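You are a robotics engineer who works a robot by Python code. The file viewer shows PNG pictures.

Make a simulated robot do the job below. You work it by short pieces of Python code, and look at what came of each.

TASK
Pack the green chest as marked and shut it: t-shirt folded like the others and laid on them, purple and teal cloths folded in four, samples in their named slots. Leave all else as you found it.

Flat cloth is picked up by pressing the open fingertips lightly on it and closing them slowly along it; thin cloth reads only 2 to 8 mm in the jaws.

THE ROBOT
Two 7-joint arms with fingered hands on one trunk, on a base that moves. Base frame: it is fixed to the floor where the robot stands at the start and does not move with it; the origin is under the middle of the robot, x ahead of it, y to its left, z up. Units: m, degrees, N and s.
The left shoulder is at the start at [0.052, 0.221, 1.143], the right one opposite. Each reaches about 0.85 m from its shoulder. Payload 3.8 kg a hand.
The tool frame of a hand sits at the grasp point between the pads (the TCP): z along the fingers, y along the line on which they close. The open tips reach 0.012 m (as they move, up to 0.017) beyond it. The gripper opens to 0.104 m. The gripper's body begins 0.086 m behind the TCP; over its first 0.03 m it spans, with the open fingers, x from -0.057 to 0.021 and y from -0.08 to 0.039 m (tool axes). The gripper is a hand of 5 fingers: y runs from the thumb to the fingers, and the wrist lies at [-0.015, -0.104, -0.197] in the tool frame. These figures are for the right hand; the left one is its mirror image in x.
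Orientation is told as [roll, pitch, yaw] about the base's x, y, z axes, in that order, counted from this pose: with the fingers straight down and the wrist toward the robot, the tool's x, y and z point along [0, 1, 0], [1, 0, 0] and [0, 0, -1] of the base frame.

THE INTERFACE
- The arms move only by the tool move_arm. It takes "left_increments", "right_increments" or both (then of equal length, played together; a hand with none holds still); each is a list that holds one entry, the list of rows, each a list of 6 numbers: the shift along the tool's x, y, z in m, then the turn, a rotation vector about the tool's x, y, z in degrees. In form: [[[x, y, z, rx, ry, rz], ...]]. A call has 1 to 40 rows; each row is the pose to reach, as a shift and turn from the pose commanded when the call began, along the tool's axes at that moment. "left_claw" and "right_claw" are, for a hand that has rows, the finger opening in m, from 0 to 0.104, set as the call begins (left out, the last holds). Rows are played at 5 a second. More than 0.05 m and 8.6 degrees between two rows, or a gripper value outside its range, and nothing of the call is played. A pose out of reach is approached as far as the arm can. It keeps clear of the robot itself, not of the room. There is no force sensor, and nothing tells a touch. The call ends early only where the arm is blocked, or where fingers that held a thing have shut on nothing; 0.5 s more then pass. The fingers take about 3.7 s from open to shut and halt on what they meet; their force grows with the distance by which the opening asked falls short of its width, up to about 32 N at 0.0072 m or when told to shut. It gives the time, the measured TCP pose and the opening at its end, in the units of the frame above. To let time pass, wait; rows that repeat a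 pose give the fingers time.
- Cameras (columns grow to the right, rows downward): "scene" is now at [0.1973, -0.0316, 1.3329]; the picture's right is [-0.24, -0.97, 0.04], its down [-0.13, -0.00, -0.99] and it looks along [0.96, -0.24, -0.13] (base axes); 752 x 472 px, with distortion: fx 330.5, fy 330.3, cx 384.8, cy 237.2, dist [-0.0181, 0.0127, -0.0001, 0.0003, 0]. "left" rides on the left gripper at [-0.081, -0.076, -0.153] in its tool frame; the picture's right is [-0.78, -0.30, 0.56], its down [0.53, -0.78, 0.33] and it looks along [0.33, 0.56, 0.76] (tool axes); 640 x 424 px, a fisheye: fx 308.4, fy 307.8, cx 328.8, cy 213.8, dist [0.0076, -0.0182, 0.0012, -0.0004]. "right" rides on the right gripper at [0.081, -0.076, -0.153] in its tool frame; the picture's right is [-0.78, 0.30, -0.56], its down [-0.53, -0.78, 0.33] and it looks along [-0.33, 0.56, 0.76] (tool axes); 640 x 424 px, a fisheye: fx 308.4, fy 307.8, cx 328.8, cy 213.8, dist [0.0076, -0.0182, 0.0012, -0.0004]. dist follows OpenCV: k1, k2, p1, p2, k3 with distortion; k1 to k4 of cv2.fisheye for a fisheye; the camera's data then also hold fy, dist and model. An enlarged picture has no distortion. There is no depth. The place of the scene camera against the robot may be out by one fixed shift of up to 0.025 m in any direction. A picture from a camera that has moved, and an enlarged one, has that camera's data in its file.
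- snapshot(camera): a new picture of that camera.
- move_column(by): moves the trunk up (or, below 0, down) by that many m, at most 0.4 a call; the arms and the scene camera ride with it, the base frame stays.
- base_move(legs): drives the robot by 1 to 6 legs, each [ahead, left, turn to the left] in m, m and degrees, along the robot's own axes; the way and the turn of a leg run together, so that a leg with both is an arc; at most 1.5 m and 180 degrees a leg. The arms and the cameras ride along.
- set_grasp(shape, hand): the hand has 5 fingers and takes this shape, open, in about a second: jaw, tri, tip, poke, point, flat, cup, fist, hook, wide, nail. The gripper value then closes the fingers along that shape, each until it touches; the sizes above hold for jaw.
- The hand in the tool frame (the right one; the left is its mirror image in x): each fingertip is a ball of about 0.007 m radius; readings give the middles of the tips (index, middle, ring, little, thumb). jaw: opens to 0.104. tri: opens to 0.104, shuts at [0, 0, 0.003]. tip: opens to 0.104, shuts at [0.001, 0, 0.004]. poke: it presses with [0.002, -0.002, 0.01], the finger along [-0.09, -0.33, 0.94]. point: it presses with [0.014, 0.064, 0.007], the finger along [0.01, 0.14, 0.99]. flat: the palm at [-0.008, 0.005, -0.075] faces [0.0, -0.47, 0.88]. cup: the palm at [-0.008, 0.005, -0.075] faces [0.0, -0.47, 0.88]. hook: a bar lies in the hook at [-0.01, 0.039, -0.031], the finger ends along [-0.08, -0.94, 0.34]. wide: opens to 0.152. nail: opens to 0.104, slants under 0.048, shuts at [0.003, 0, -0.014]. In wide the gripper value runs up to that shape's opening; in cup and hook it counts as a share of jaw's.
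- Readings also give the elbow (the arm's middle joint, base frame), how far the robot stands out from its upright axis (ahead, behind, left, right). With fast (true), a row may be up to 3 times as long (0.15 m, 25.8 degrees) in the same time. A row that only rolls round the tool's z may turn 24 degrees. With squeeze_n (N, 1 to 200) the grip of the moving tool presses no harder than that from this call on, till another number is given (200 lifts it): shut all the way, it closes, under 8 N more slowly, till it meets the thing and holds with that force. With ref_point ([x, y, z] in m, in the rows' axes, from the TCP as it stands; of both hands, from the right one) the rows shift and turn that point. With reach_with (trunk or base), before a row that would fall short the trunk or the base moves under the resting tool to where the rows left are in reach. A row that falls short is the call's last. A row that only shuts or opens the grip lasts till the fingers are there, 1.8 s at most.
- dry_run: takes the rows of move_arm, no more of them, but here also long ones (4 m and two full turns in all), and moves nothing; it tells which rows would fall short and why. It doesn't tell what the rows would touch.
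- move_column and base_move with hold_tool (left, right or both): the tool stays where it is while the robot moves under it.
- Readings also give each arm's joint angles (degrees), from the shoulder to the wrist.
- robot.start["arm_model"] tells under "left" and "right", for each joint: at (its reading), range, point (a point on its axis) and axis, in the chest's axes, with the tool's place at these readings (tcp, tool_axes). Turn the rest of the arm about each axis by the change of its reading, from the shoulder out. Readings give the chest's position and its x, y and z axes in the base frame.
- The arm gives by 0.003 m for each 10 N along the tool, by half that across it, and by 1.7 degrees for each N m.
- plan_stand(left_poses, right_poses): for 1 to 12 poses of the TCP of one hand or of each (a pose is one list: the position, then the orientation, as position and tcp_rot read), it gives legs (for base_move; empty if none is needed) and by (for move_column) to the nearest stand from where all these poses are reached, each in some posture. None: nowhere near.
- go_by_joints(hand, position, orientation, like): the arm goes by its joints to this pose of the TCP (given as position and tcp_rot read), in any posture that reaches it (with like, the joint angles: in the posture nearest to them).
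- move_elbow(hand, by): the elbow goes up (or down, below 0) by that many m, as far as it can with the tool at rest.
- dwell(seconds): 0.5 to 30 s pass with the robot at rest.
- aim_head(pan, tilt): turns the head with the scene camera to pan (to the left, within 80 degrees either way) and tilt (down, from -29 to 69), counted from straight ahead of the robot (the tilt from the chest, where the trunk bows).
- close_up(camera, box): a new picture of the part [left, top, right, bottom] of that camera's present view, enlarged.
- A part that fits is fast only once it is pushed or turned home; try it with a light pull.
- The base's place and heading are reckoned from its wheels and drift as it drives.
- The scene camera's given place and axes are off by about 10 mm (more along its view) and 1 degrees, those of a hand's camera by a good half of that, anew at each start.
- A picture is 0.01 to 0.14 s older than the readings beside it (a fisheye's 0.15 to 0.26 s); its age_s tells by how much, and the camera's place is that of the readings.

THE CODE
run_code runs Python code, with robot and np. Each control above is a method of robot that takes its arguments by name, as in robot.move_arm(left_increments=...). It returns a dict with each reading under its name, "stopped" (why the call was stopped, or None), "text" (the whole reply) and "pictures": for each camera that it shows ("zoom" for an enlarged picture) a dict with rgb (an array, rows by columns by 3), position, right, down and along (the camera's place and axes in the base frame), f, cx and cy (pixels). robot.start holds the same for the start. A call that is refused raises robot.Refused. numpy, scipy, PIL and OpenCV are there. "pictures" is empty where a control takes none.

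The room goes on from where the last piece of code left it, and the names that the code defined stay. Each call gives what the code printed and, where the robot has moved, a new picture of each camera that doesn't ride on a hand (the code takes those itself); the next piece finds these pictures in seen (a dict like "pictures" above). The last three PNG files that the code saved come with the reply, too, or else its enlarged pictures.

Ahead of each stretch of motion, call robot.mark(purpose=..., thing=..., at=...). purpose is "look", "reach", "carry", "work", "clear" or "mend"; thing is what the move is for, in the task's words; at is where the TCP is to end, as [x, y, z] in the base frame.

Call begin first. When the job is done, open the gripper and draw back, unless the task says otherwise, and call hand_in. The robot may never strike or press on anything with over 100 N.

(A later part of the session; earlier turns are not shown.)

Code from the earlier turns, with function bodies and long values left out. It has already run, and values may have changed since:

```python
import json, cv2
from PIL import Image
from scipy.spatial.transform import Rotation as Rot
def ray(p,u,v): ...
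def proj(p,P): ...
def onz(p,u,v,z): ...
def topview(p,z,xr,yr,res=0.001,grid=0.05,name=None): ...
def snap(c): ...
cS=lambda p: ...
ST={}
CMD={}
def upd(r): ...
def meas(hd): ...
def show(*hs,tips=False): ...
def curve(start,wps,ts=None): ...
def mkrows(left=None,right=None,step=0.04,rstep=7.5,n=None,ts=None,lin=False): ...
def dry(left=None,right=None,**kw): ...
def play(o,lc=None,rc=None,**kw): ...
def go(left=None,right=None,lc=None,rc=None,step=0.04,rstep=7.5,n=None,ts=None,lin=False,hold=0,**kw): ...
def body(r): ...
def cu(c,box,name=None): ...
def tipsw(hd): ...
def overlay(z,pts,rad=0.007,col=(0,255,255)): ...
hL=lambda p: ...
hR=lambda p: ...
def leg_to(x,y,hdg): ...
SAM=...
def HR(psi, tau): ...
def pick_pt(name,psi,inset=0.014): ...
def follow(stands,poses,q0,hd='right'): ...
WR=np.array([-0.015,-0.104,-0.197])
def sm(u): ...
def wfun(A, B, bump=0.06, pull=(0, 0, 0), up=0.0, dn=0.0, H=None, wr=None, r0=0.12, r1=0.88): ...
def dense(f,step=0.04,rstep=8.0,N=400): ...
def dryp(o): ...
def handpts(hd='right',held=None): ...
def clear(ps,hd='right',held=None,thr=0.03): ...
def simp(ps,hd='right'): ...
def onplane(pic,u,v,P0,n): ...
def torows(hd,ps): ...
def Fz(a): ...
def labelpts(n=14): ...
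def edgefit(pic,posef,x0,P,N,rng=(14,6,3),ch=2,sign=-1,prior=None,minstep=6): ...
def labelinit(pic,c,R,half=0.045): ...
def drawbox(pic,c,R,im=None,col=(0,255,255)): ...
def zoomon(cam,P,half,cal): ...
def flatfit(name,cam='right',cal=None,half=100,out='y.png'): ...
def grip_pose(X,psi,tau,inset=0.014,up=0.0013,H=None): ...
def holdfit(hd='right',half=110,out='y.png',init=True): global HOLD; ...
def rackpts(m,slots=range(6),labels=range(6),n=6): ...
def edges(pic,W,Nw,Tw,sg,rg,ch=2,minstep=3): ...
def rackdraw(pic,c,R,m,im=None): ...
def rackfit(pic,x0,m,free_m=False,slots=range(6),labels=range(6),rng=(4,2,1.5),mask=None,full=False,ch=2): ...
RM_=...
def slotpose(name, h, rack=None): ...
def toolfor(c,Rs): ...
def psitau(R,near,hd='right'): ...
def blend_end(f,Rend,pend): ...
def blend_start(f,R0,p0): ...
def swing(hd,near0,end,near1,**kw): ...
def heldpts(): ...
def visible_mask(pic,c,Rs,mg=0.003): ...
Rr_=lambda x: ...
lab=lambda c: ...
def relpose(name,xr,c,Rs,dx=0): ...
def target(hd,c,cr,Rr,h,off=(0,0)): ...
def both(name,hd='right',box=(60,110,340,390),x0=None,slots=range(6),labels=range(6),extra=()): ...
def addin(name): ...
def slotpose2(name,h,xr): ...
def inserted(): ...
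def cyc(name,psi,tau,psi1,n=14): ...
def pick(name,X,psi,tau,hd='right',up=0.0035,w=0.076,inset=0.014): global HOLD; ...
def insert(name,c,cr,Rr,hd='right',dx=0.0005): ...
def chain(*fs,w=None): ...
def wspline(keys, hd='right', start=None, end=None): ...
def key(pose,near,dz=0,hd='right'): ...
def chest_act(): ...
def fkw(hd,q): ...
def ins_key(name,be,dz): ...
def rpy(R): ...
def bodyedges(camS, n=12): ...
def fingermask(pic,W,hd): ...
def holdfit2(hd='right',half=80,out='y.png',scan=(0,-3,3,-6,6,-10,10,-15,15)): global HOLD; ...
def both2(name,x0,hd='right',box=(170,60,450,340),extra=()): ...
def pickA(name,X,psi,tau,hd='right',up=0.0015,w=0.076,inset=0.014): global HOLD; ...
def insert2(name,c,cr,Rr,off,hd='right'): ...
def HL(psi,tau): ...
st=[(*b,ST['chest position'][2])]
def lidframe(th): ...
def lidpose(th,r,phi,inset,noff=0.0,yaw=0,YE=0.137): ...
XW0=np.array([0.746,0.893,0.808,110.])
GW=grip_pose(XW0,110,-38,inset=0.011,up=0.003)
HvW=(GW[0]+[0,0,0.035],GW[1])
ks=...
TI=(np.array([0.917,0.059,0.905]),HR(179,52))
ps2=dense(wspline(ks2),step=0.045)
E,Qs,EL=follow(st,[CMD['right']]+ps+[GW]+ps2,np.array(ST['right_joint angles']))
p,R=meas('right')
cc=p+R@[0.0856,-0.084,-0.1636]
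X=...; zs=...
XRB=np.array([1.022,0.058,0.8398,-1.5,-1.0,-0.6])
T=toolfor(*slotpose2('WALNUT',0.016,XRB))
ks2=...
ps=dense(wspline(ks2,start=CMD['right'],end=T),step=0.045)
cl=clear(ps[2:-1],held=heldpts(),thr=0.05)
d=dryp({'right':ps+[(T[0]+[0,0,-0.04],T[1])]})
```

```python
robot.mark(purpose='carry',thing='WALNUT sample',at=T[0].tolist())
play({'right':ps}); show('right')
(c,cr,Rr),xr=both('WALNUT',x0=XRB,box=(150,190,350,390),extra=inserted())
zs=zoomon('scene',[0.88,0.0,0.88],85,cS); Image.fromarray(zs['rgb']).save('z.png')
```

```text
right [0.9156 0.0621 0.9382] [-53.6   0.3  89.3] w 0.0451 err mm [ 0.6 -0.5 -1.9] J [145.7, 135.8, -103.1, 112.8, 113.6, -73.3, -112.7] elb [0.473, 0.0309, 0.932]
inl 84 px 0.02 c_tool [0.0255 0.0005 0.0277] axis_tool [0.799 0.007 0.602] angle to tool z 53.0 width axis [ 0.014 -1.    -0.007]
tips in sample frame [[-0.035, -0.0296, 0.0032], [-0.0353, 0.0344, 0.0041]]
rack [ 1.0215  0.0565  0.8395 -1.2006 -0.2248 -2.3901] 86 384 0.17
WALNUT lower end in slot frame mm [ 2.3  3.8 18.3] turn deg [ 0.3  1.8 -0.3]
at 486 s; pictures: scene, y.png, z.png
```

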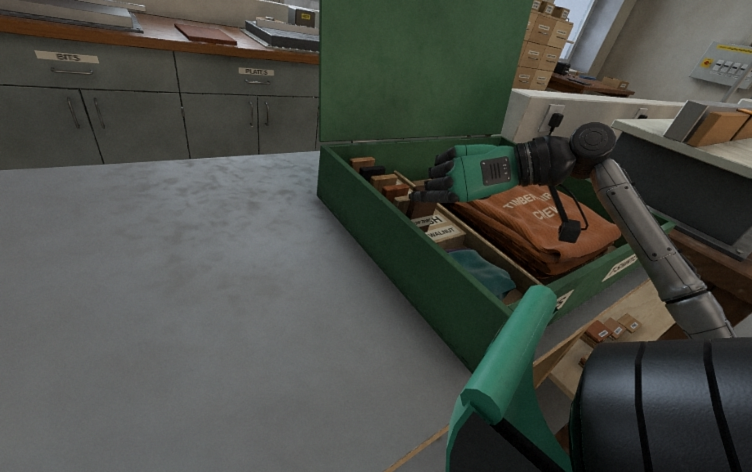

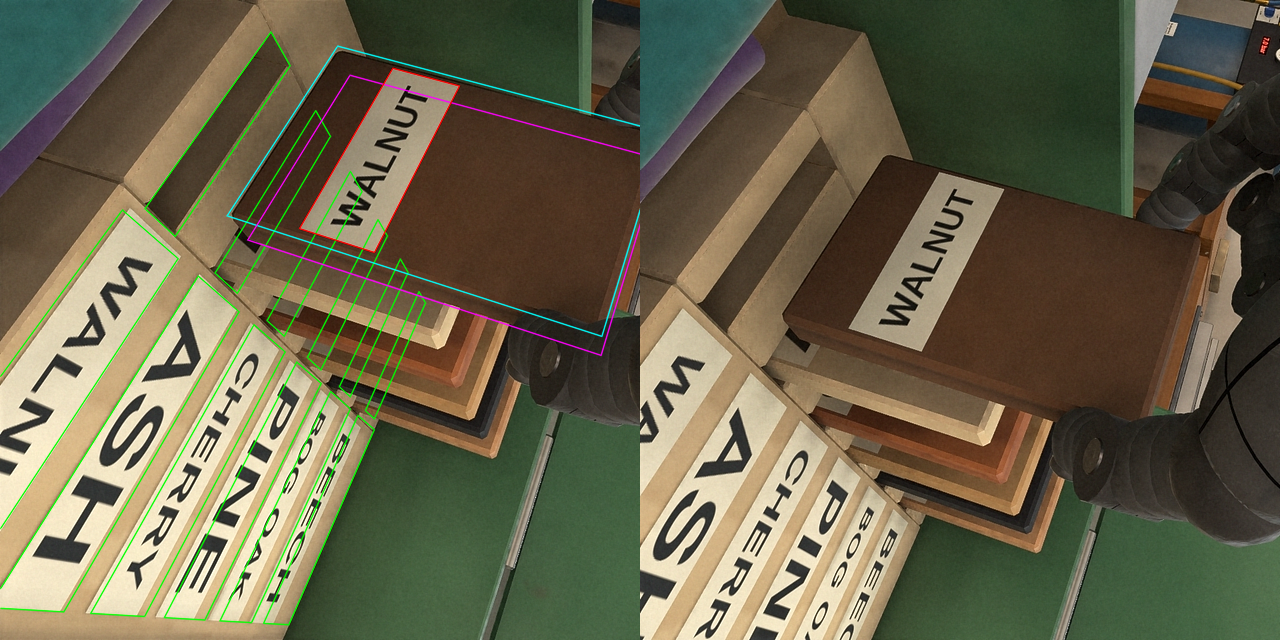

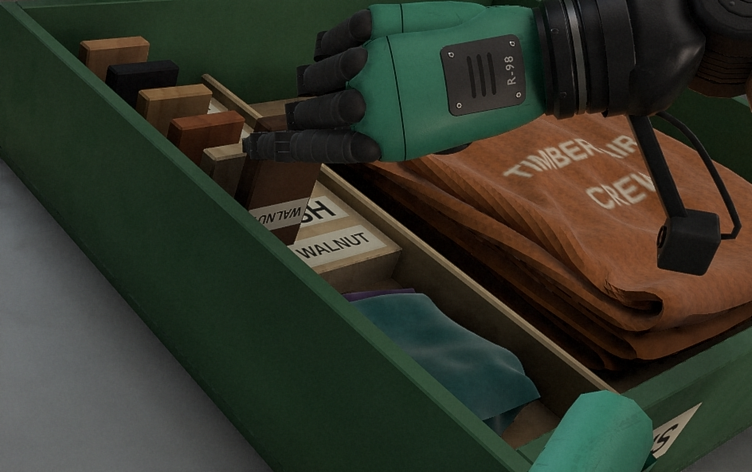

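```python
z,c,Rs=holdfit('right',half=110); zw=hR(cu('right',[150,190,350,390]))
mks=[visible_mask(zw,c,Rs)]+[visible_mask(zw,*e_) for e_ in inserted()]; mk=lambda W:np.all([m_(W) for m_ in mks],0)
rs_=[]
for dx in(-0.003,0,0.003):
  for dz in(-0.005,-0.003,0):
    for ty in(-1.2,-0.3):
        x0=np.array([1.0215+dx,0.0565,0.8395+dz,-1.2,-0.4,ty]); xr,_,n,N_,e=rackfit(zw,x0,RM_,rng=(7,4,2),mask=mk,full=True,slots=[0]); rs_.append((n,e,xr))
rs_.sort(key=lambda t:-t[0])
for n,e,x_ in rs_[:4]: print(n,e,np.round(x_,4)); cr,Rr=relpose('WALNUT',x_,c,Rs)
xr=rs_[0][2]; cr,Rr=relpose('WALNUT',xr,c,Rs)
Image.fromarray(drawbox(zw,c,Rs,rackdraw(zw,xr[:3],Rr_(xr),RM_))).save('y.png')
P_,R_,pts=fkw('right',ST['right_joint angles']); print(np.round(pts,3))
```

```text
inl 84 px 0.02 c_tool [0.0256 0.0005 0.0275] axis_tool [0.798 0.007 0.602] angle to tool z 53.0 width axis [ 0.014 -1.    -0.008]
tips in sample frame [[-0.0349, -0.0296, 0.0031], [-0.0352, 0.0343, 0.004]]
185 0.12 [ 1.0205  0.0561  0.8375 -1.7366 -0.4867 -0.2763]
WALNUT lower end in slot frame mm [ 2.6  3.2 16.8] turn deg [ 0.6 -0.4  0.2]
185 0.12 [ 1.0205  0.0561  0.8375 -1.7325 -0.4839 -0.2783]
WALNUT lower end in slot frame mm [ 2.6  3.2 16.8] turn deg [ 0.6 -0.3  0.2]
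185 0.12 [ 1.0205  0.0561  0.8375 -1.7343 -0.4797 -0.2801]
WALNUT lower end in slot frame mm [ 2.6  3.2 16.8] turn deg [ 0.6 -0.3  0.2]
184 0.12 [ 1.0205  0.0561  0.8375 -1.7314 -0.4786 -0.2782]
WALNUT lower end in slot frame mm [ 2.6  3.2 16.8] turn deg [ 0.6 -0.3  0.2]
WALNUT lower end in slot frame mm [ 2.6  3.2 16.8] turn deg [ 0.6 -0.4  0.2]
[[ 0.522  0.351  1.063]
 [ 0.542  0.285  1.063]
 [ 0.514  0.213  1.022]
 [ 0.473  0.031  0.933]
 [ 0.567 -0.01   0.97 ]
 [ 0.764 -0.04   1.069]
 [ 0.8   -0.007  1.043]]
at 486 s; pictures: y.png
```

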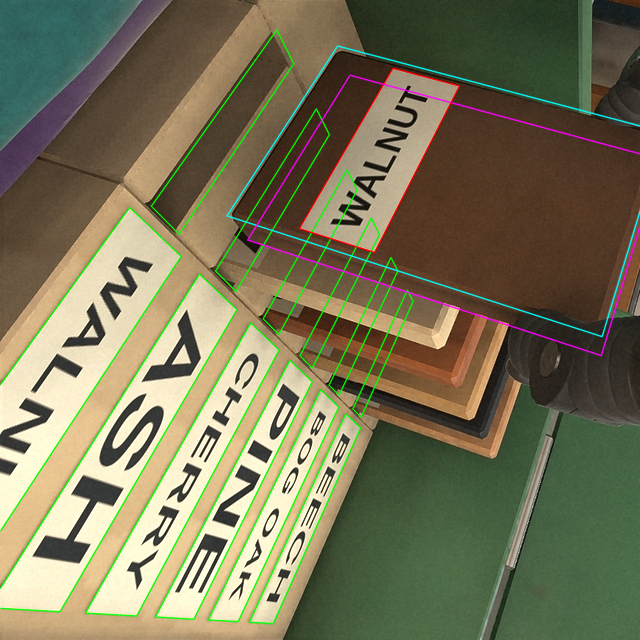

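```python
def insert2(name,c,cr,Rr,off,hd='right',hs=(0.011,0.006,0.003,0.0,-0.003,-0.006,-0.0258)):
    TS=[target(hd,c,cr,Rr,h,off) for h in hs]; print(np.round(TS[-1][0],4))
    robot.mark(purpose='carry',thing=name+' sample',at=TS[-1][0].tolist()); l0=meas(hd)[0][2]-CMD[hd][0][2]
    play({hd:TS[:-1]}); show(hd); ok=meas(hd)[0][2]-CMD[hd][0][2]-l0<0.0014
    if ok: go(**{hd:[TS[-1]]},n=4); show(hd)
    else: print('RESISTANCE')
    return ok,TS
ok,TS=insert2('WALNUT',c,cr,Rr,(-0.0009,-0.0002))
_=cu('right',[200,160,440,400],'a.png')
zs=zoomon('scene',[0.88,0.0,0.88],85,cS); Image.fromarray(zs['rgb']).save('z.png')
```

```text
[0.912  0.0602 0.8976]
right [0.9132 0.0596 0.9166] [-53.1   0.9  88.8] w 0.0451 err mm [ 1.2 -0.6 -0.8] J [144.9, 137.7, -105.2, 113.0, 112.5, -71.9, -114.9] elb [0.465, 0.0359, 0.929]
right [0.9131 0.0597 0.8968] [-53.2   0.9  88.8] w 0.0453 err mm [ 1.1 -0.5 -0.8] J [144.7, 139.0, -107.8, 112.7, 112.0, -70.3, -117.5] elb [0.4599, 0.0401, 0.9247]
at 489 s; pictures: scene, a.png, z.png
```

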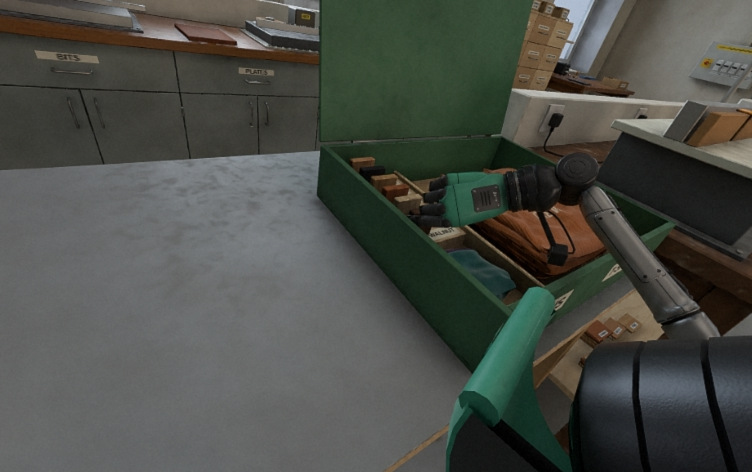

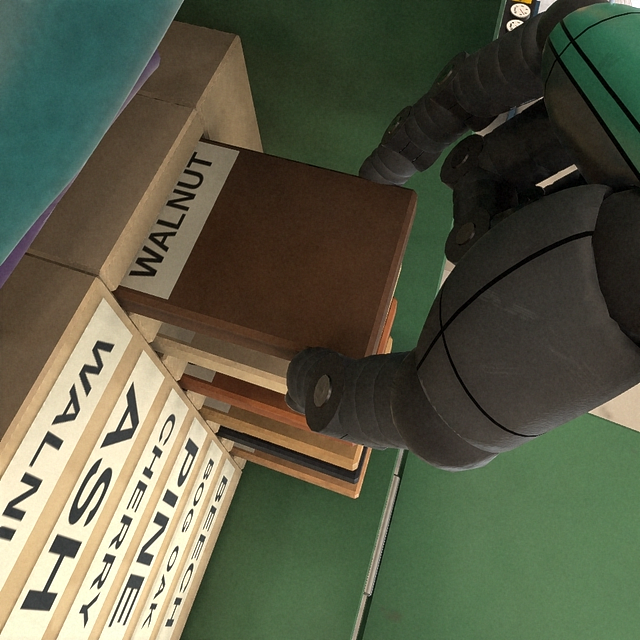

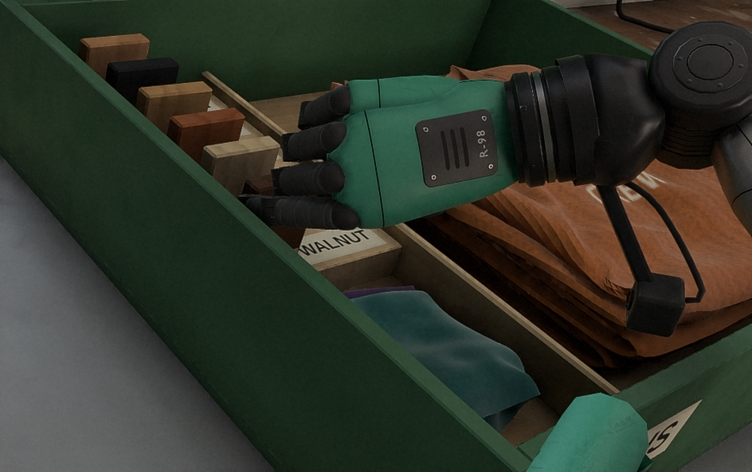

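```python
robot.mark(purpose='clear',thing='WALNUT sample',at=[0.90,0.055,1.04])
go(right=[CMD['right']],rc=0.059,n=1); print(ST['right_width']); _=cu('right',[200,160,440,400],'a.png')
p,R=CMD['right']; W=[(p+[0,0,0.045],R),(p+[-0.025,-0.01,0.15],HR(172,40))]; d=dry(right=W); print(d)
if ST['right_width']>0.055 and 'every row' in d[1][0]: go(right=W); addin('WALNUT'); show('right')
zs=zoomon('scene',[0.92,-0.08,0.86],95,cS); Image.fromarray(zs['rgb']).save('z.png')
Image.fromarray(snap('right')['rgb']).save('r.png')
def lidseq_(r0=0.30,r1=0.40,p0=-25,p1=25,y0=0,y1=0,n=12):
    return [lidpose(th,np.interp(th,[0,60,98],[r1,(r0+r1)/2,r0]),np.interp(th,[0,30,98],[p1,p1*0.6,p0]),0.025,yaw=np.interp(th,[0,98],[y1,y0])) for th in np.linspace(98,2,n)]
b=ST['robot x, y, heading']; qL=np.array(ST['left_joint angles'])
for s_ in [(0.41,by,h,c_) for by,h in((0.36,-25),(0.30,-25),(0.24,-20),(0.30,-35),(0.18,-12)) for c_ in(1.075,1.16)]:
    Rz=Fz(s_[2]-b[2]); A=(np.array([s_[0],s_[1],s_[3]-1.074])+Rz@(CMD['left'][0]-[b[0],b[1],0]),Rz@CMD['left'][1]); ls=lidseq_(); pre=(ls[0][0]+[0,0.08,0],ls[0][1])
    cv_=curve(A,[pre],None); seq=[cv_(u) for u in np.linspace(0,1,12)]+ls
    E,Qs,EL=follow([s_],seq,qL,'left'); print(s_,np.round(E[0]*1000).astype(int).tolist(),np.round(Qs[0,[12,-1]]).astype(int).tolist(),EL[0,-1].round(2))
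```

```text
0.0598
(5, ['every row is in reach'])
right [0.8873 0.0492 1.0468] [-39.9  -0.2  81.9] w 0.0598 err mm [ 0.3 -1.  -0.8] J [138.2, 121.9, -81.5, 107.6, 115.5, -88.4, -85.7] elb [0.5099, 0.0011, 0.9949]
(0.41, 0.36, -25, 1.075) [0, 0, 0, 0, 0, 0, 0, 0, 0, 0, 0, 0, 0, 0, 0, 0, 0, 0, 0, 0, 0, 0, 0, 0] [[101, 17, -48, 55, 24, -45, 126], [40, 47, -51, 128, -15, 3, 68]] [0.76 0.66 0.88]
(0.41, 0.36, -25, 1.16) [0, 0, 0, 0, 0, 0, 0, 0, 0, 0, 0, 0, 0, 0, 0, 0, 0, 0, 0, 0, 0, 0, 0, 0] [[86, 13, -43, 49, 15, -35, 126], [24, 37, -46, 112, -22, 17, 64]] [0.69 0.65 0.92]
(0.41, 0.3, -25, 1.075) [0, 0, 0, 0, 0, 0, 0, 0, 0, 0, 0, 0, 0, 0, 0, 0, 0, 0, 0, 0, 0, 0, 0, 0] [[99, 29, -50, 67, 30, -47, 125], [25, 56, -37, 134, -12, 10, 67]] [0.72 0.65 0.9 ]
(0.41, 0.3, -25, 1.16) [0, 0, 0, 0, 0, 0, 0, 0, 0, 0, 0, 0, 0, 0, 0, 0, 0, 0, 0, 0, 0, 0, 0, 0] [[82, 25, -45, 63, 22, -38, 126], [14, 46, -38, 118, -18, 22, 62]] [0.67 0.64 0.94]
(0.41, 0.24, -20, 1.075) [0, 0, 0, 0, 0, 0, 0, 0, 0, 0, 0, 0, 0, 0, 0, 0, 0, 0, 0, 0, 0, 0, 0, 0] [[99, 30, -51, 68, 37, -44, 122], [22, 64, -34, 136, -2, 18, 60]] [0.69 0.64 0.93]
(0.41, 0.24, -20, 1.16) [0, 0, 0, 0, 0, 0, 0, 0, 0, 0, 0, 0, 0, 0, 0, 0, 0, 0, 0, 0, 0, 0, 0, 0] [[83, 27, -48, 64, 30, -35, 122], [15, 53, -40, 119, -9, 28, 57]] [0.65 0.63 0.97]
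(0.41, 0.3, -35, 1.075) [0, 0, 0, 0, 0, 0, 0, 0, 0, 0, 0, 0, 0, 0, 0, 0, 0, 0, 0, 0, 0, 9, 9, 1] [[97, 48, -51, 79, 33, -50, 131], [-7, 54, -6, 141, -24, 13, 76]] [0.71 0.65 0.89]
(0.41, 0.3, -35, 1.16) [0, 0, 0, 0, 0, 0, 0, 0, 0, 0, 0, 0, 0, 0, 0, 0, 0, 0, 0, 0, 0, 0, 0, 0] [[78, 45, -47, 77, 23, -42, 135], [-9, 43, -15, 125, -28, 24, 68]] [0.66 0.63 0.94]
(0.41, 0.18, -12, 1.075) [0, 0, 0, 0, 0, 0, 0, 0, 0, 0, 0, 0, 0, 0, 0, 0, 0, 0, 0, 0, 0, 0, 0, 0] [[102, 25, -54, 63, 46, -40, 114], [47, 72, -59, 133, 17, 28, 48]] [0.66 0.63 0.98]
(0.41, 0.18, -12, 1.16) [0, 0, 0, 0, 0, 0, 0, 0, 0, 0, 0, 0, 0, 0, 0, 0, 0, 0, 0, 0, 0, 0, 0, 0] [[86, 23, -52, 58, 42, -30, 113], [32, 61, -58, 117, 5, 36, 50]] [0.63 0.61 1.01]
at 492 s; pictures: scene, a.png, z.png, r.png
```

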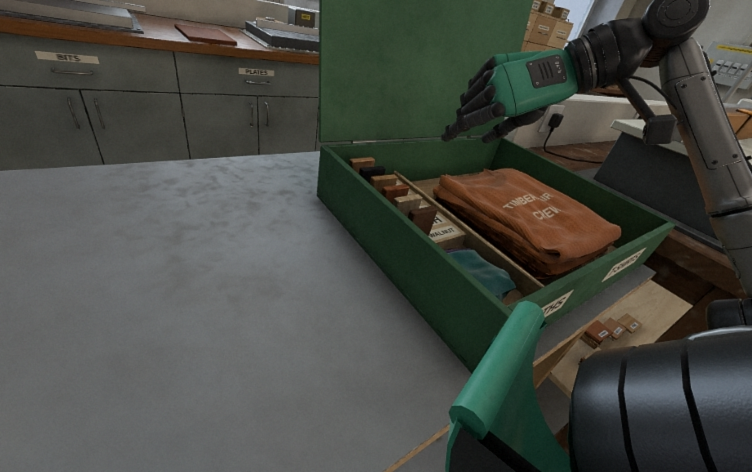

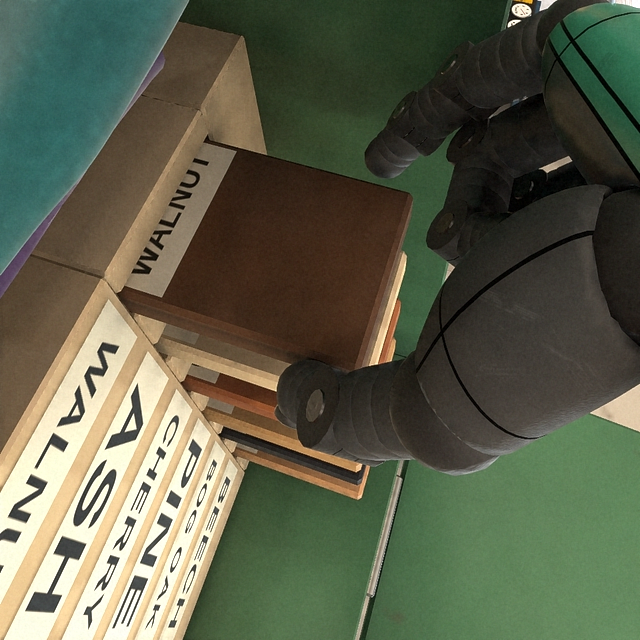

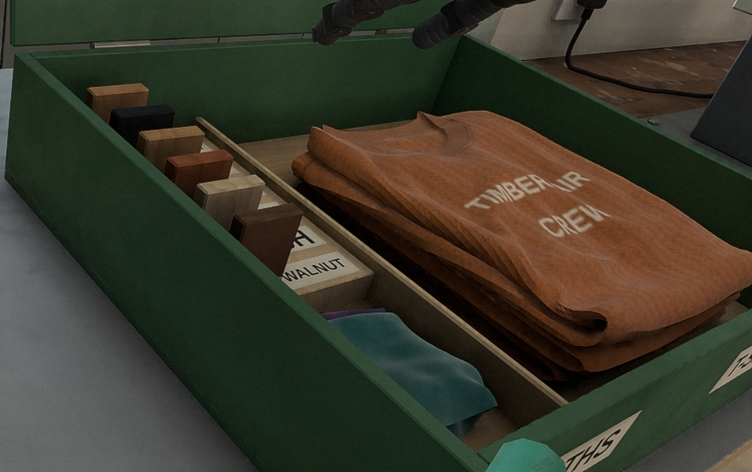

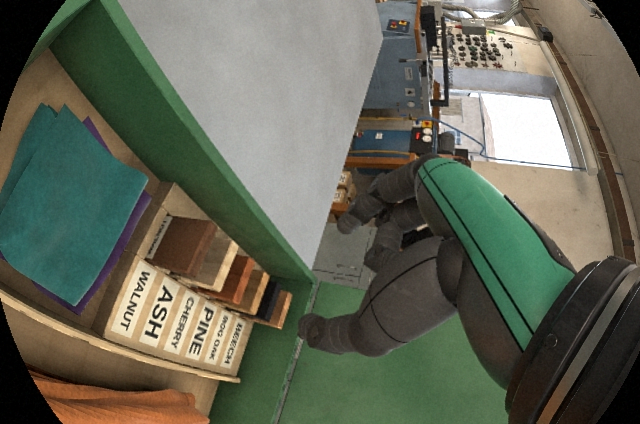

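```python
def arc_to(x,y,h):
    l=leg_to(x,y,h); t=np.radians(l[2]); d=(Fz(-l[2]/2)@[l[0],l[1],0])/np.sinc(t/2/np.pi); return [float(d[0]),float(d[1]),l[2]]
robot.mark(purpose='reach',thing='lid of the green chest',at=[1.22,0.11,1.22])
body(robot.move_column(by=0.09))
r=robot.base_move(legs=[arc_to(0.40,0.22,-20)]); body(r); print(r['stopped'])
upd(robot.aim_head(pan=0,tilt=8)); show('left','right')
s=cS(snap('scene'))
zs=zoomon('scene',[0.93,-0.15,0.86],130,cS); Image.fromarray(zs['rgb']).save('z.png')
```

```text
base [0.4021, 0.4792, 16.0] chest [0.4106, 0.4769, 1.1682] bow 7.1 travel [-0.242, 0.215] out [0.41, 0.38, 0.56, 0.65]
base [0.4056, 0.2173, -19.3] chest [0.4085, 0.2152, 1.1683] bow 7.1 travel [-0.24, 0.216] out [0.41, 0.37, 0.56, 0.65]
None
left [0.9036 0.57   1.0607] [  0.   -7.7 -11.3] w 0.0357 err mm [ 0.3  1.3 -0.6] J [69.4, 131.5, -60.6, 125.9, 102.3, -41.3, 9.6] elb [0.4578, 0.684, 1.2571]
right [ 0.5488 -0.4087  1.1363] [-39.9  -0.1  46.6] w 0.0598 err mm [0.3 1.3 0.5] J [103.5, 121.3, -70.8, 105.7, 126.3, -73.2, -92.6] elb [0.1648, -0.212, 1.1591]
at 498 s; pictures: scene, z.png
```

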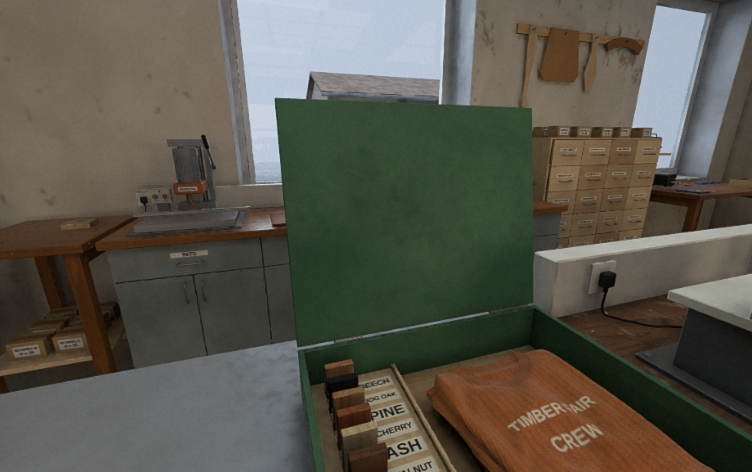

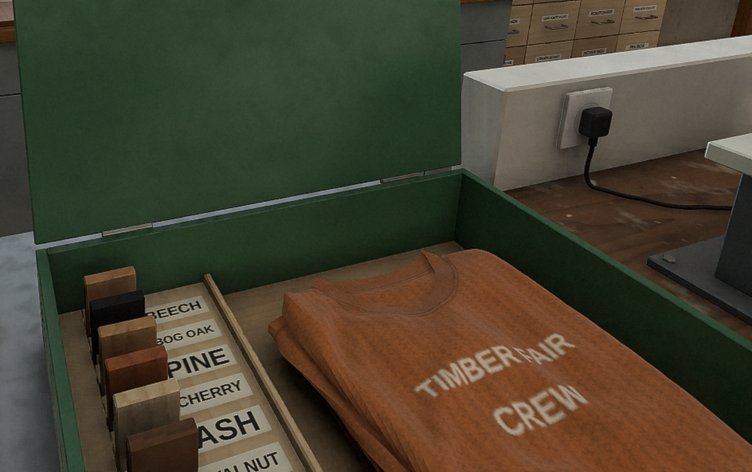

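```python
sUp=s; zTL=cS(cu('scene',[255,85,305,117])); zTR=cS(cu('scene',[505,92,555,124])); zBL=cS(cu('scene',[275,332,325,364])); zBR=cS(cu('scene',[505,290,555,322]))
Image.fromarray(np.vstack([np.hstack([zTL['rgb'],zTR['rgb']]),np.hstack([zBL['rgb'],zBR['rgb']])])).save('a.png')
Image.fromarray(snap('left')['rgb']).save('l.png')
upd(robot.aim_head(pan=-5,tilt=40)); sDn=cS(snap('scene'))
topview(sDn,0.92,(0.64,1.24),(-0.52,0.2),0.0008,0.05,'t.png')
```

```text
at 500 s; pictures: scene, a.png, l.png, t.png
```

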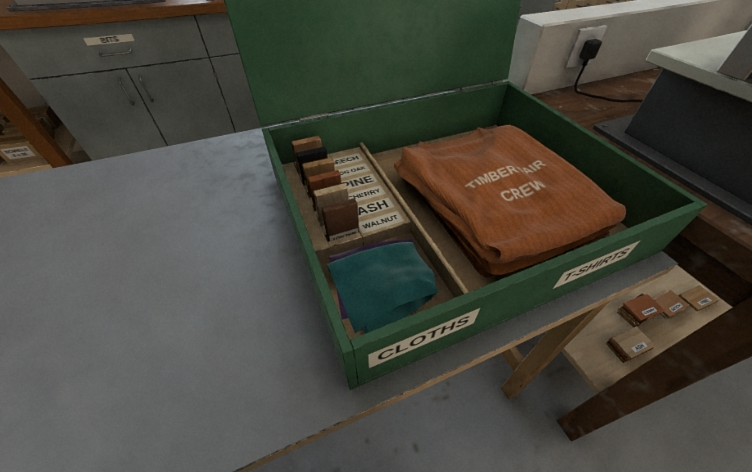

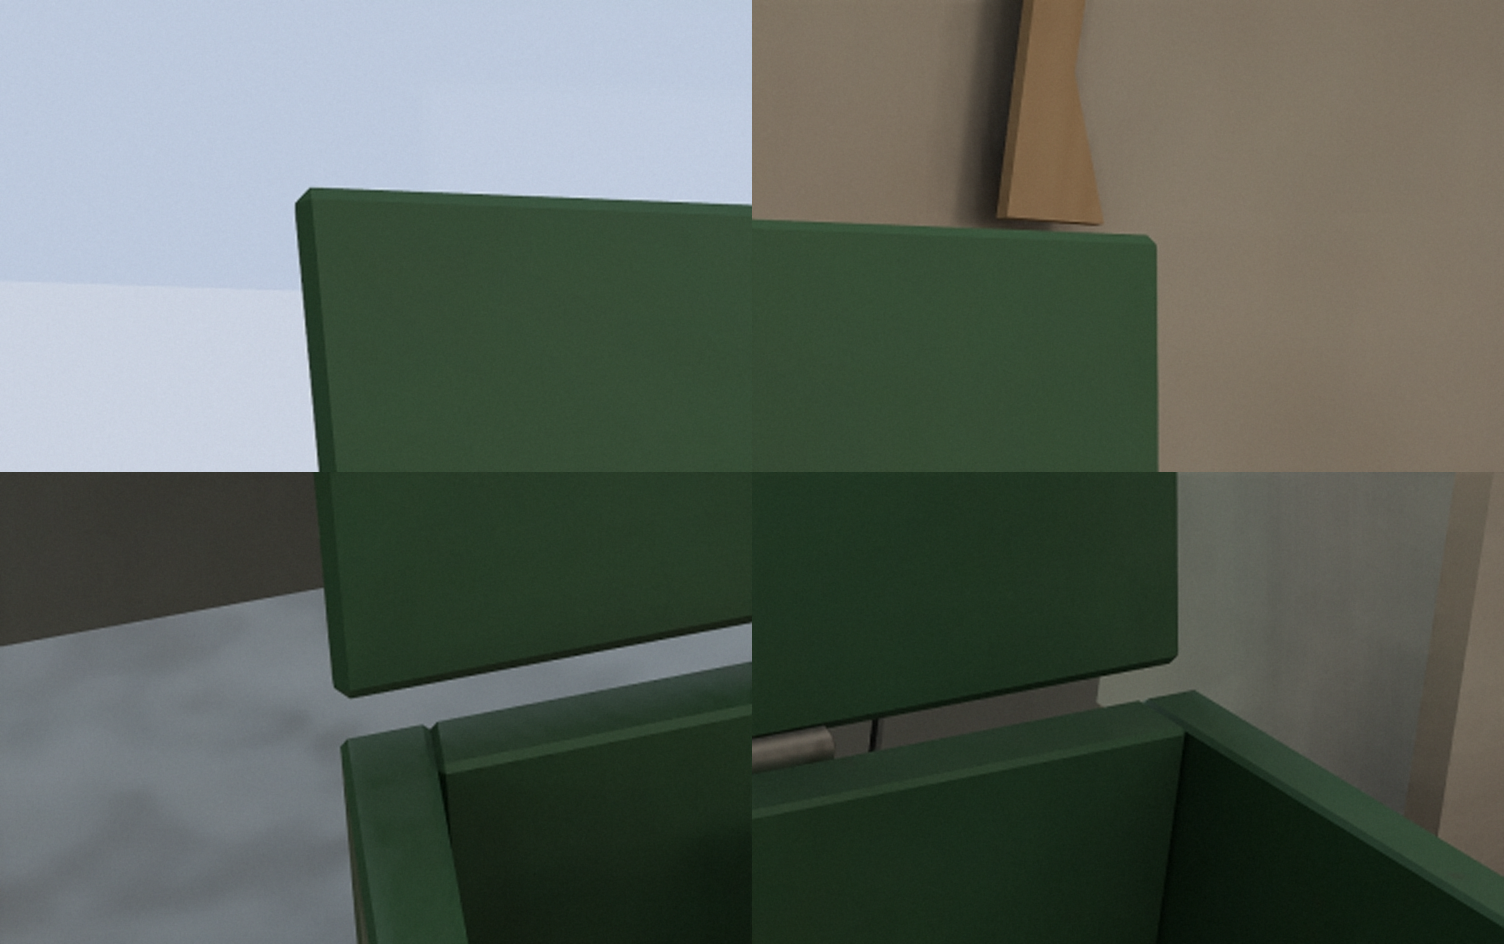

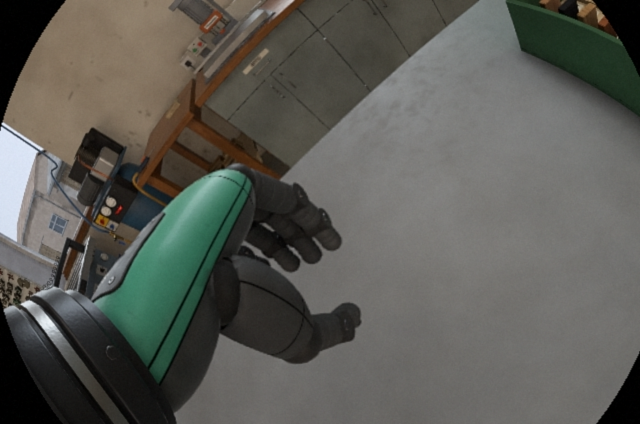

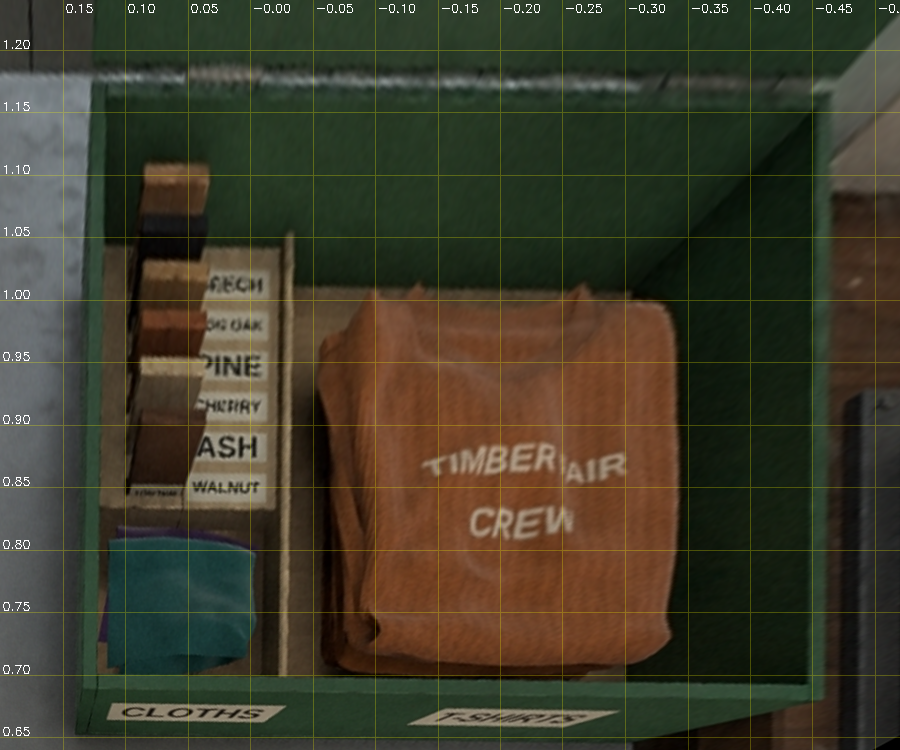

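```python
FL=onz(zBL,343,738-472,0.92); FR=onz(zBR,1196-752,690-472,0.92); print(np.round(FL,4),np.round(FR,4))
ey=(FL-FR)/np.linalg.norm(FL-FR); ex=np.cross(ey,[0,0,1.]); CY=np.degrees(np.arctan2(ex[1],ex[0])); print('yaw',CY)
TR=onplane(zTR,405,236,FR,ey); BR=onplane(zBR,426,190,FR,ey); e=(TR-BR); print(np.round(TR,4),np.round(BR,4),np.linalg.norm(e),90+np.degrees(np.arctan2(e@ex,e[2])))
n=np.cross(ey,e); n/=np.linalg.norm(n); TL=onplane(zTL,296,188,BR,n); BL=onplane(zBL,335,700-472,BR,n); print(np.round(TL,4),np.round(BL,4))
```

```text
[1.181  0.1248 0.92  ] [ 1.1708 -0.4678  0.92  ]
yaw -0.9787884738085271
[ 1.2602 -0.4693  1.4021] [ 1.1757 -0.4679  0.9231] 0.48643578717054337 100.01128599195067
[1.2704 0.1234 1.4025] [1.1858 0.1252 0.923 ]
at 500 s; pictures: none, as the robot has not moved
```

```python
HINGE=np.array([1.183,0.128,0.92]); LT=0.012
def lidpose(th,r,phi,inset,noff=0.0,yaw=0):
    e,n=lidframe(th); s_=np.array([0,-1.,0]); f=np.radians(phi)
    z=s_*np.cos(f)-n*np.sin(f); y=n*np.cos(f)+s_*np.sin(f); R=np.c_[np.cross(y,z),y,z]; R=Rot.from_rotvec(n*np.radians(yaw)).as_matrix()@R; F=Fz(CY)
    return HINGE+F@(s_*inset+e*r+n*(LT/2+noff)),F@R
pre=lidpose(100,0.32,-22,-0.045); print(np.round(pre[0],3))
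mid=(np.array([1.08,0.38,1.17]),Rot.from_matrix(CMD['left'][1]).__class__.from_matrix(CMD['left'][1]).as_matrix())
from scipy.spatial.transform import Slerp
sl=Slerp([0,1],Rot.from_matrix([CMD['left'][1],pre[1]])); W=[(np.array([1.10,0.40,1.17]),sl(0.6).as_matrix()),pre]
o=mkrows(left=W,step=0.045,rstep=8); print(len(o['left']),clear(o['left'],'left',thr=0.04))
ls=[lidpose(th,np.interp(th,[0,60,100],[0.40,0.36,0.32]),np.interp(th,[0,30,100],[25,15,-22]),0.025) for th in np.linspace(100,2,18)]
d=dryp({'left':o['left']+ls}); print(d); simp(o['left']+ls,'left')
if 'every row' in d[1][0]:
    robot.mark(purpose='reach',thing='lid of the green chest',at=ls[0][0].tolist())
    play(o,lc=0.06); upd(robot.aim_head(pan=8,tilt=18)); show('left',tips=True)
    pl=hL(snap('left')); 
    def liddraw(pic,th,H=None):
        im=np.ascontiguousarray(pic['rgb']).copy(); e,n=lidframe(th); H=HINGE if H is None else H
        for t_,col in((0,(255,255,0)),(LT,(255,0,255))):
            Q=np.array([H+Fz(CY)@(e*r_+n*t_) for r_ in np.linspace(0.003,0.49,40)]); uv=proj(pic,Q); uv=uv[(np.abs(uv)<3000).all(1)]
            if len(uv)>1: cv2.polylines(im,[np.int32(np.round(uv*8))],False,col,1,cv2.LINE_AA,3)
        return im
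    Image.fromarray(liddraw(pl,100)).save('l.png'); zl=hL(cu('left',[180,120,480,420])); Image.fromarray(liddraw(zl,100)).save('y.png')
```

```text
[1.245 0.172 1.234]
17 {'lid2': (0.006, 16, 1)}
(35, ['every row is in reach'])
emax 0 at 18 qend [21, 59, -48, 117, 3, 33, 48] elbow min z 1.01 end [0.66 0.62 1.01]
left [1.2453 0.1729 1.2335] [-86.2   9.4  21. ] w 0.0582 err mm [ 0.1  1.  -0.6] J [83.8, 32.7, -43.6, 57.5, 58.2, -33.5, 94.1] elb [0.8061, 0.4609, 1.1259]
   tips [[-0.0061, 0.0372, 0.0043], [0.0114, 0.0372, 0.0042], [0.0278, 0.0381, 0.0002], [0.0429, 0.0398, -0.0115], [-0.0007, -0.0383, 0.0017]]
at 505 s; pictures: scene, l.png, y.png
```

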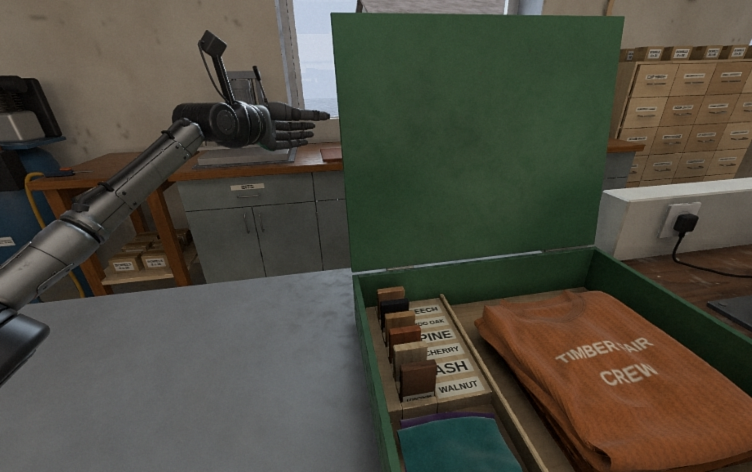

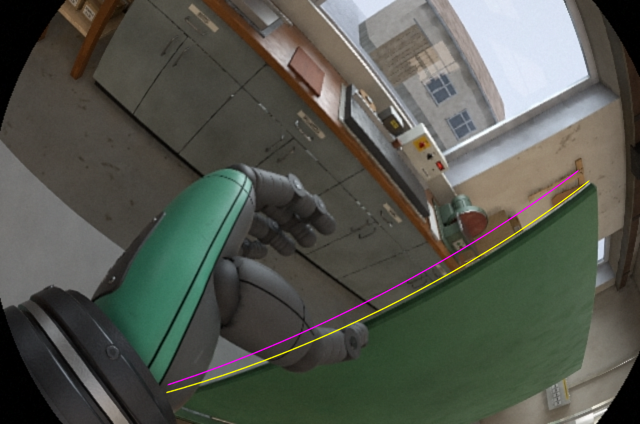

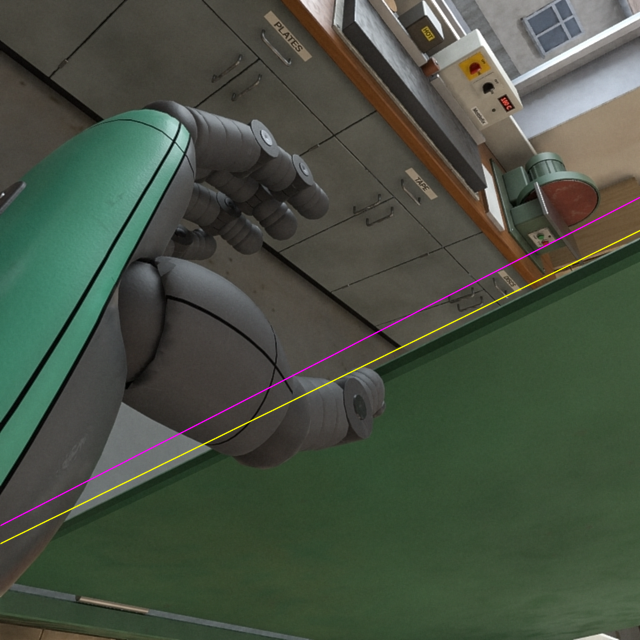

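```python
zs=cS(cu('scene',[280,85,380,165])); Image.fromarray(overlay(zs,tipsw('left'))).save('z.png')
zl=hL(cu('left',[300,250,440,390])); Image.fromarray(overlay(zl,tipsw('left'))).save('y.png')
```

```text
at 505 s; pictures: z.png, y.png
```

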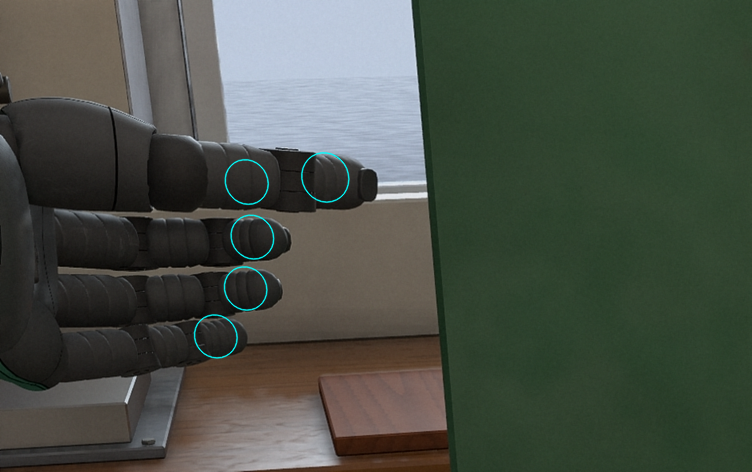

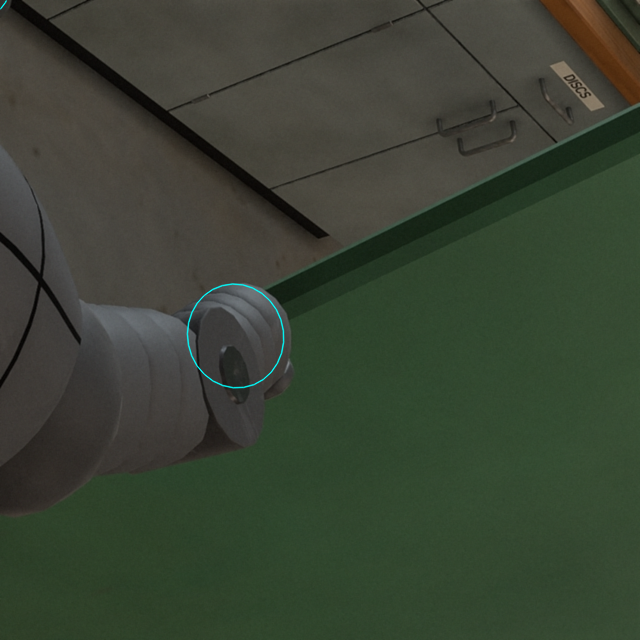

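```python
t=tipsw('left'); offs=[]
for i,uv in((4,(350,182)),(1,(267,239)),(2,(259,291))):
    P=onplane(zs,*uv,t[i],np.array([1.,0,0])); offs.append(t[i]-P)
off=np.mean(offs,0); print('hand frame - scene frame',np.round(offs,4))
def plane(pic,a,b_,sh=0):
    o,d1=ray(pic,*a); _,d2=ray(pic,*b_); n=np.cross(d1,d2); n/=np.linalg.norm(n); return n,n@(o+sh)
n1,c1=plane(zs,(412,0),(451,470),off)          # side face / chamfer boundary
for nm,a,b_ in(('near arris',(282,304),(640,130)),('far arris',(268,293),(640,108))):
    n2,c2=plane(zl,a,b_)
    for z_ in(1.20,1.28):
        P=np.linalg.solve([n1,n2,[0,0,1]],[c1,c2,z_]); e,n=lidframe(100); q=Fz(CY).T@(P-HINGE); print(nm,np.round(P,4),'r',round(q@e,3),'n',round(q@n,4),'y',round(q[1],4))
```

```text
hand frame - scene frame [[0.     0.0074 0.0017]
 [0.     0.0049 0.001 ]
 [0.     0.0045 0.0012]]
near arris [1.2212 0.1316 1.2   ] r 0.282 n -0.0111 y 0.0042
near arris [1.2363 0.1312 1.28  ] r 0.364 n -0.0101 y 0.0041
far arris [1.2244 0.1313 1.2   ] r 0.283 n -0.008 y 0.004
far arris [1.2397 0.1309 1.28  ] r 0.364 n -0.0067 y 0.0039
at 505 s; pictures: none, as the robot has not moved
```

```python
HINGE=np.array([1.175,0.132,0.921]); LT=0.008; TH0=99.2
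A_=lidpose(TH0,0.32,-22,-0.015); B_=lidpose(TH0,0.32,-22,0.028)
robot.mark(purpose='reach',thing='lid of the green chest',at=B_[0].tolist())
go(left=[A_,B_],step=0.02); go(left=[B_],lc=0.018,n=1,squeeze_n=20); show('left',tips=True)
zl=hL(cu('left',[200,150,440,390])); Image.fromarray(overlay(zl,tipsw('left')[[0,4]])).save('y.png')
def arcpose(th): return lidpose(th,np.interp(th,[0,65,TH0],[0.40,0.395,0.32]),np.interp(th,[0,25,TH0],[22,18,-22]),np.interp(th,[0,25,TH0],[0.023,0.024,0.028]))
ps=dense(lambda t:arcpose(TH0+(9-TH0)*t),step=0.03,rstep=5.5); print(len(ps),dryp({'left':ps})); simp(ps,'left')
```

```text
left [1.2297 0.104  1.2354] [-86.5   8.8  21.2] w 0.0179 err mm [ 0.1  0.9 -0.8] J [84.2, 25.3, -44.3, 57.8, 44.1, -34.0, 105.8] elb [0.8101, 0.423, 1.124]
   tips [[-0.0061, 0.0134, 0.005], [0.0108, 0.0145, 0.0041], [0.0287, 0.0179, -0.0006], [0.0429, 0.0194, -0.0114], [0.0001, -0.0144, 0.0024]]
23 (23, ['every row is in reach'])
emax 0 at 13 qend [24, 64, -49, 123, 17, 32, 46] elbow min z 1.03 end [0.66 0.63 1.03]
at 507 s; pictures: scene, y.png
```

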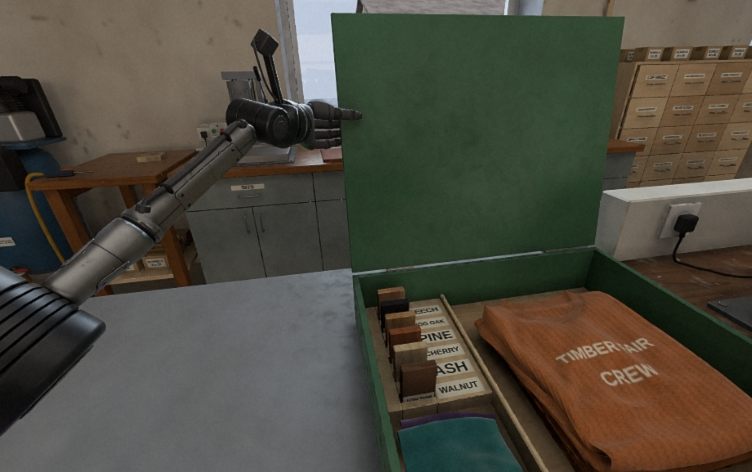

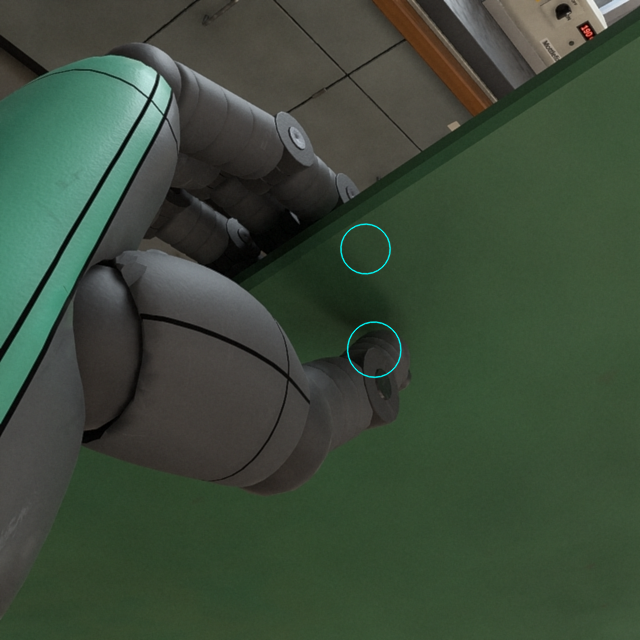

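```python
robot.mark(purpose='work',thing='lid of the green chest',at=arcpose(2.5)[0].tolist())
ps=dense(lambda t:arcpose(TH0+(72-TH0)*t),step=0.028,rstep=5); play({'left':ps}); show('left',tips=True)
zl=hL(cu('left',[200,150,440,390])); Image.fromarray(overlay(zl,tipsw('left')[[0,4]])).save('y.png')
```

```text
left [1.0615 0.109  1.2833] [-92.6 -17.8   7. ] w 0.0191 err mm [ 0.5  1.6 -0. ] J [67.3, 44.9, -39.5, 99.2, 37.3, -20.2, 107.0] elb [0.7739, 0.527, 1.0741]
   tips [[-0.0058, 0.0158, 0.004], [0.0107, 0.0161, 0.0043], [0.0281, 0.0161, 0.0002], [0.0423, 0.0189, -0.0123], [0.0001, -0.0168, 0.0034]]
at 510 s; pictures: scene, y.png
```

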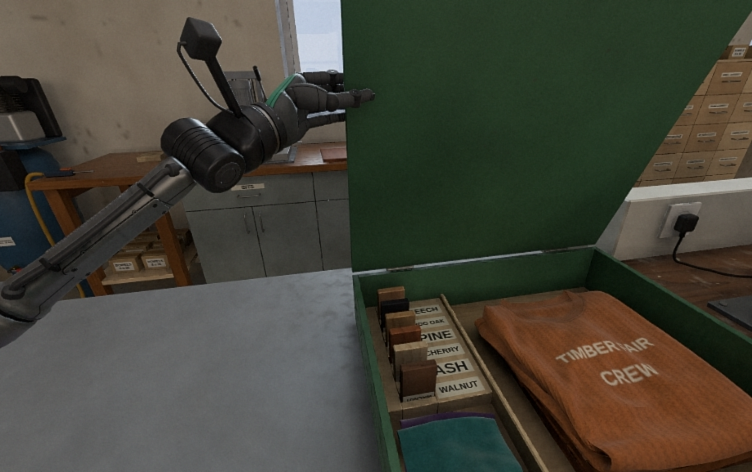

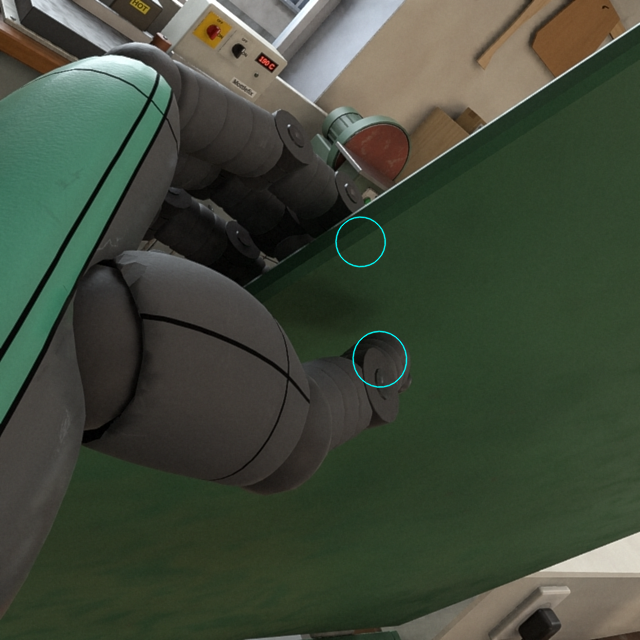

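```python
ps=dense(lambda t:arcpose(72+(8-72)*t),step=0.032,rstep=5.5); play({'left':ps}); upd(robot.aim_head(pan=5,tilt=45)); show('left',tips=True)
pl=hL(snap('left')); Image.fromarray(pl['rgb']).save('l.png')
zl=hL(cu('left',[240,190,480,424])); Image.fromarray(overlay(zl,tipsw('left')[[0,4]])).save('y.png')
zs=zoomon('scene',meas('left')[0]+[-0.02,0,-0.02],70,cS); Image.fromarray(overlay(zs,tipsw('left'))).save('z.png'); print(np.round(tipsw('left'),4))
```

```text
left [0.78   0.1161 0.9787] [-22.3 -67.7 -70.2] w 0.0182 err mm [ 0.3  0.7 -1.8] J [12.1, 57.2, -35.6, 121.5, -1.9, 31.2, 60.2] elb [0.634, 0.622, 0.993]
   tips [[-0.0058, 0.0158, 0.004], [0.0107, 0.0161, 0.0043], [0.0281, 0.0161, 0.0002], [0.0423, 0.0189, -0.0123], [0.0, -0.0176, 0.0029]]
[[0.776  0.1068 0.9927]
 [0.7924 0.1062 0.9905]
 [0.8099 0.1097 0.9895]
 [0.8251 0.1201 0.9944]
 [0.7775 0.1197 0.9614]]
at 515 s; pictures: scene, l.png, y.png, z.png
```

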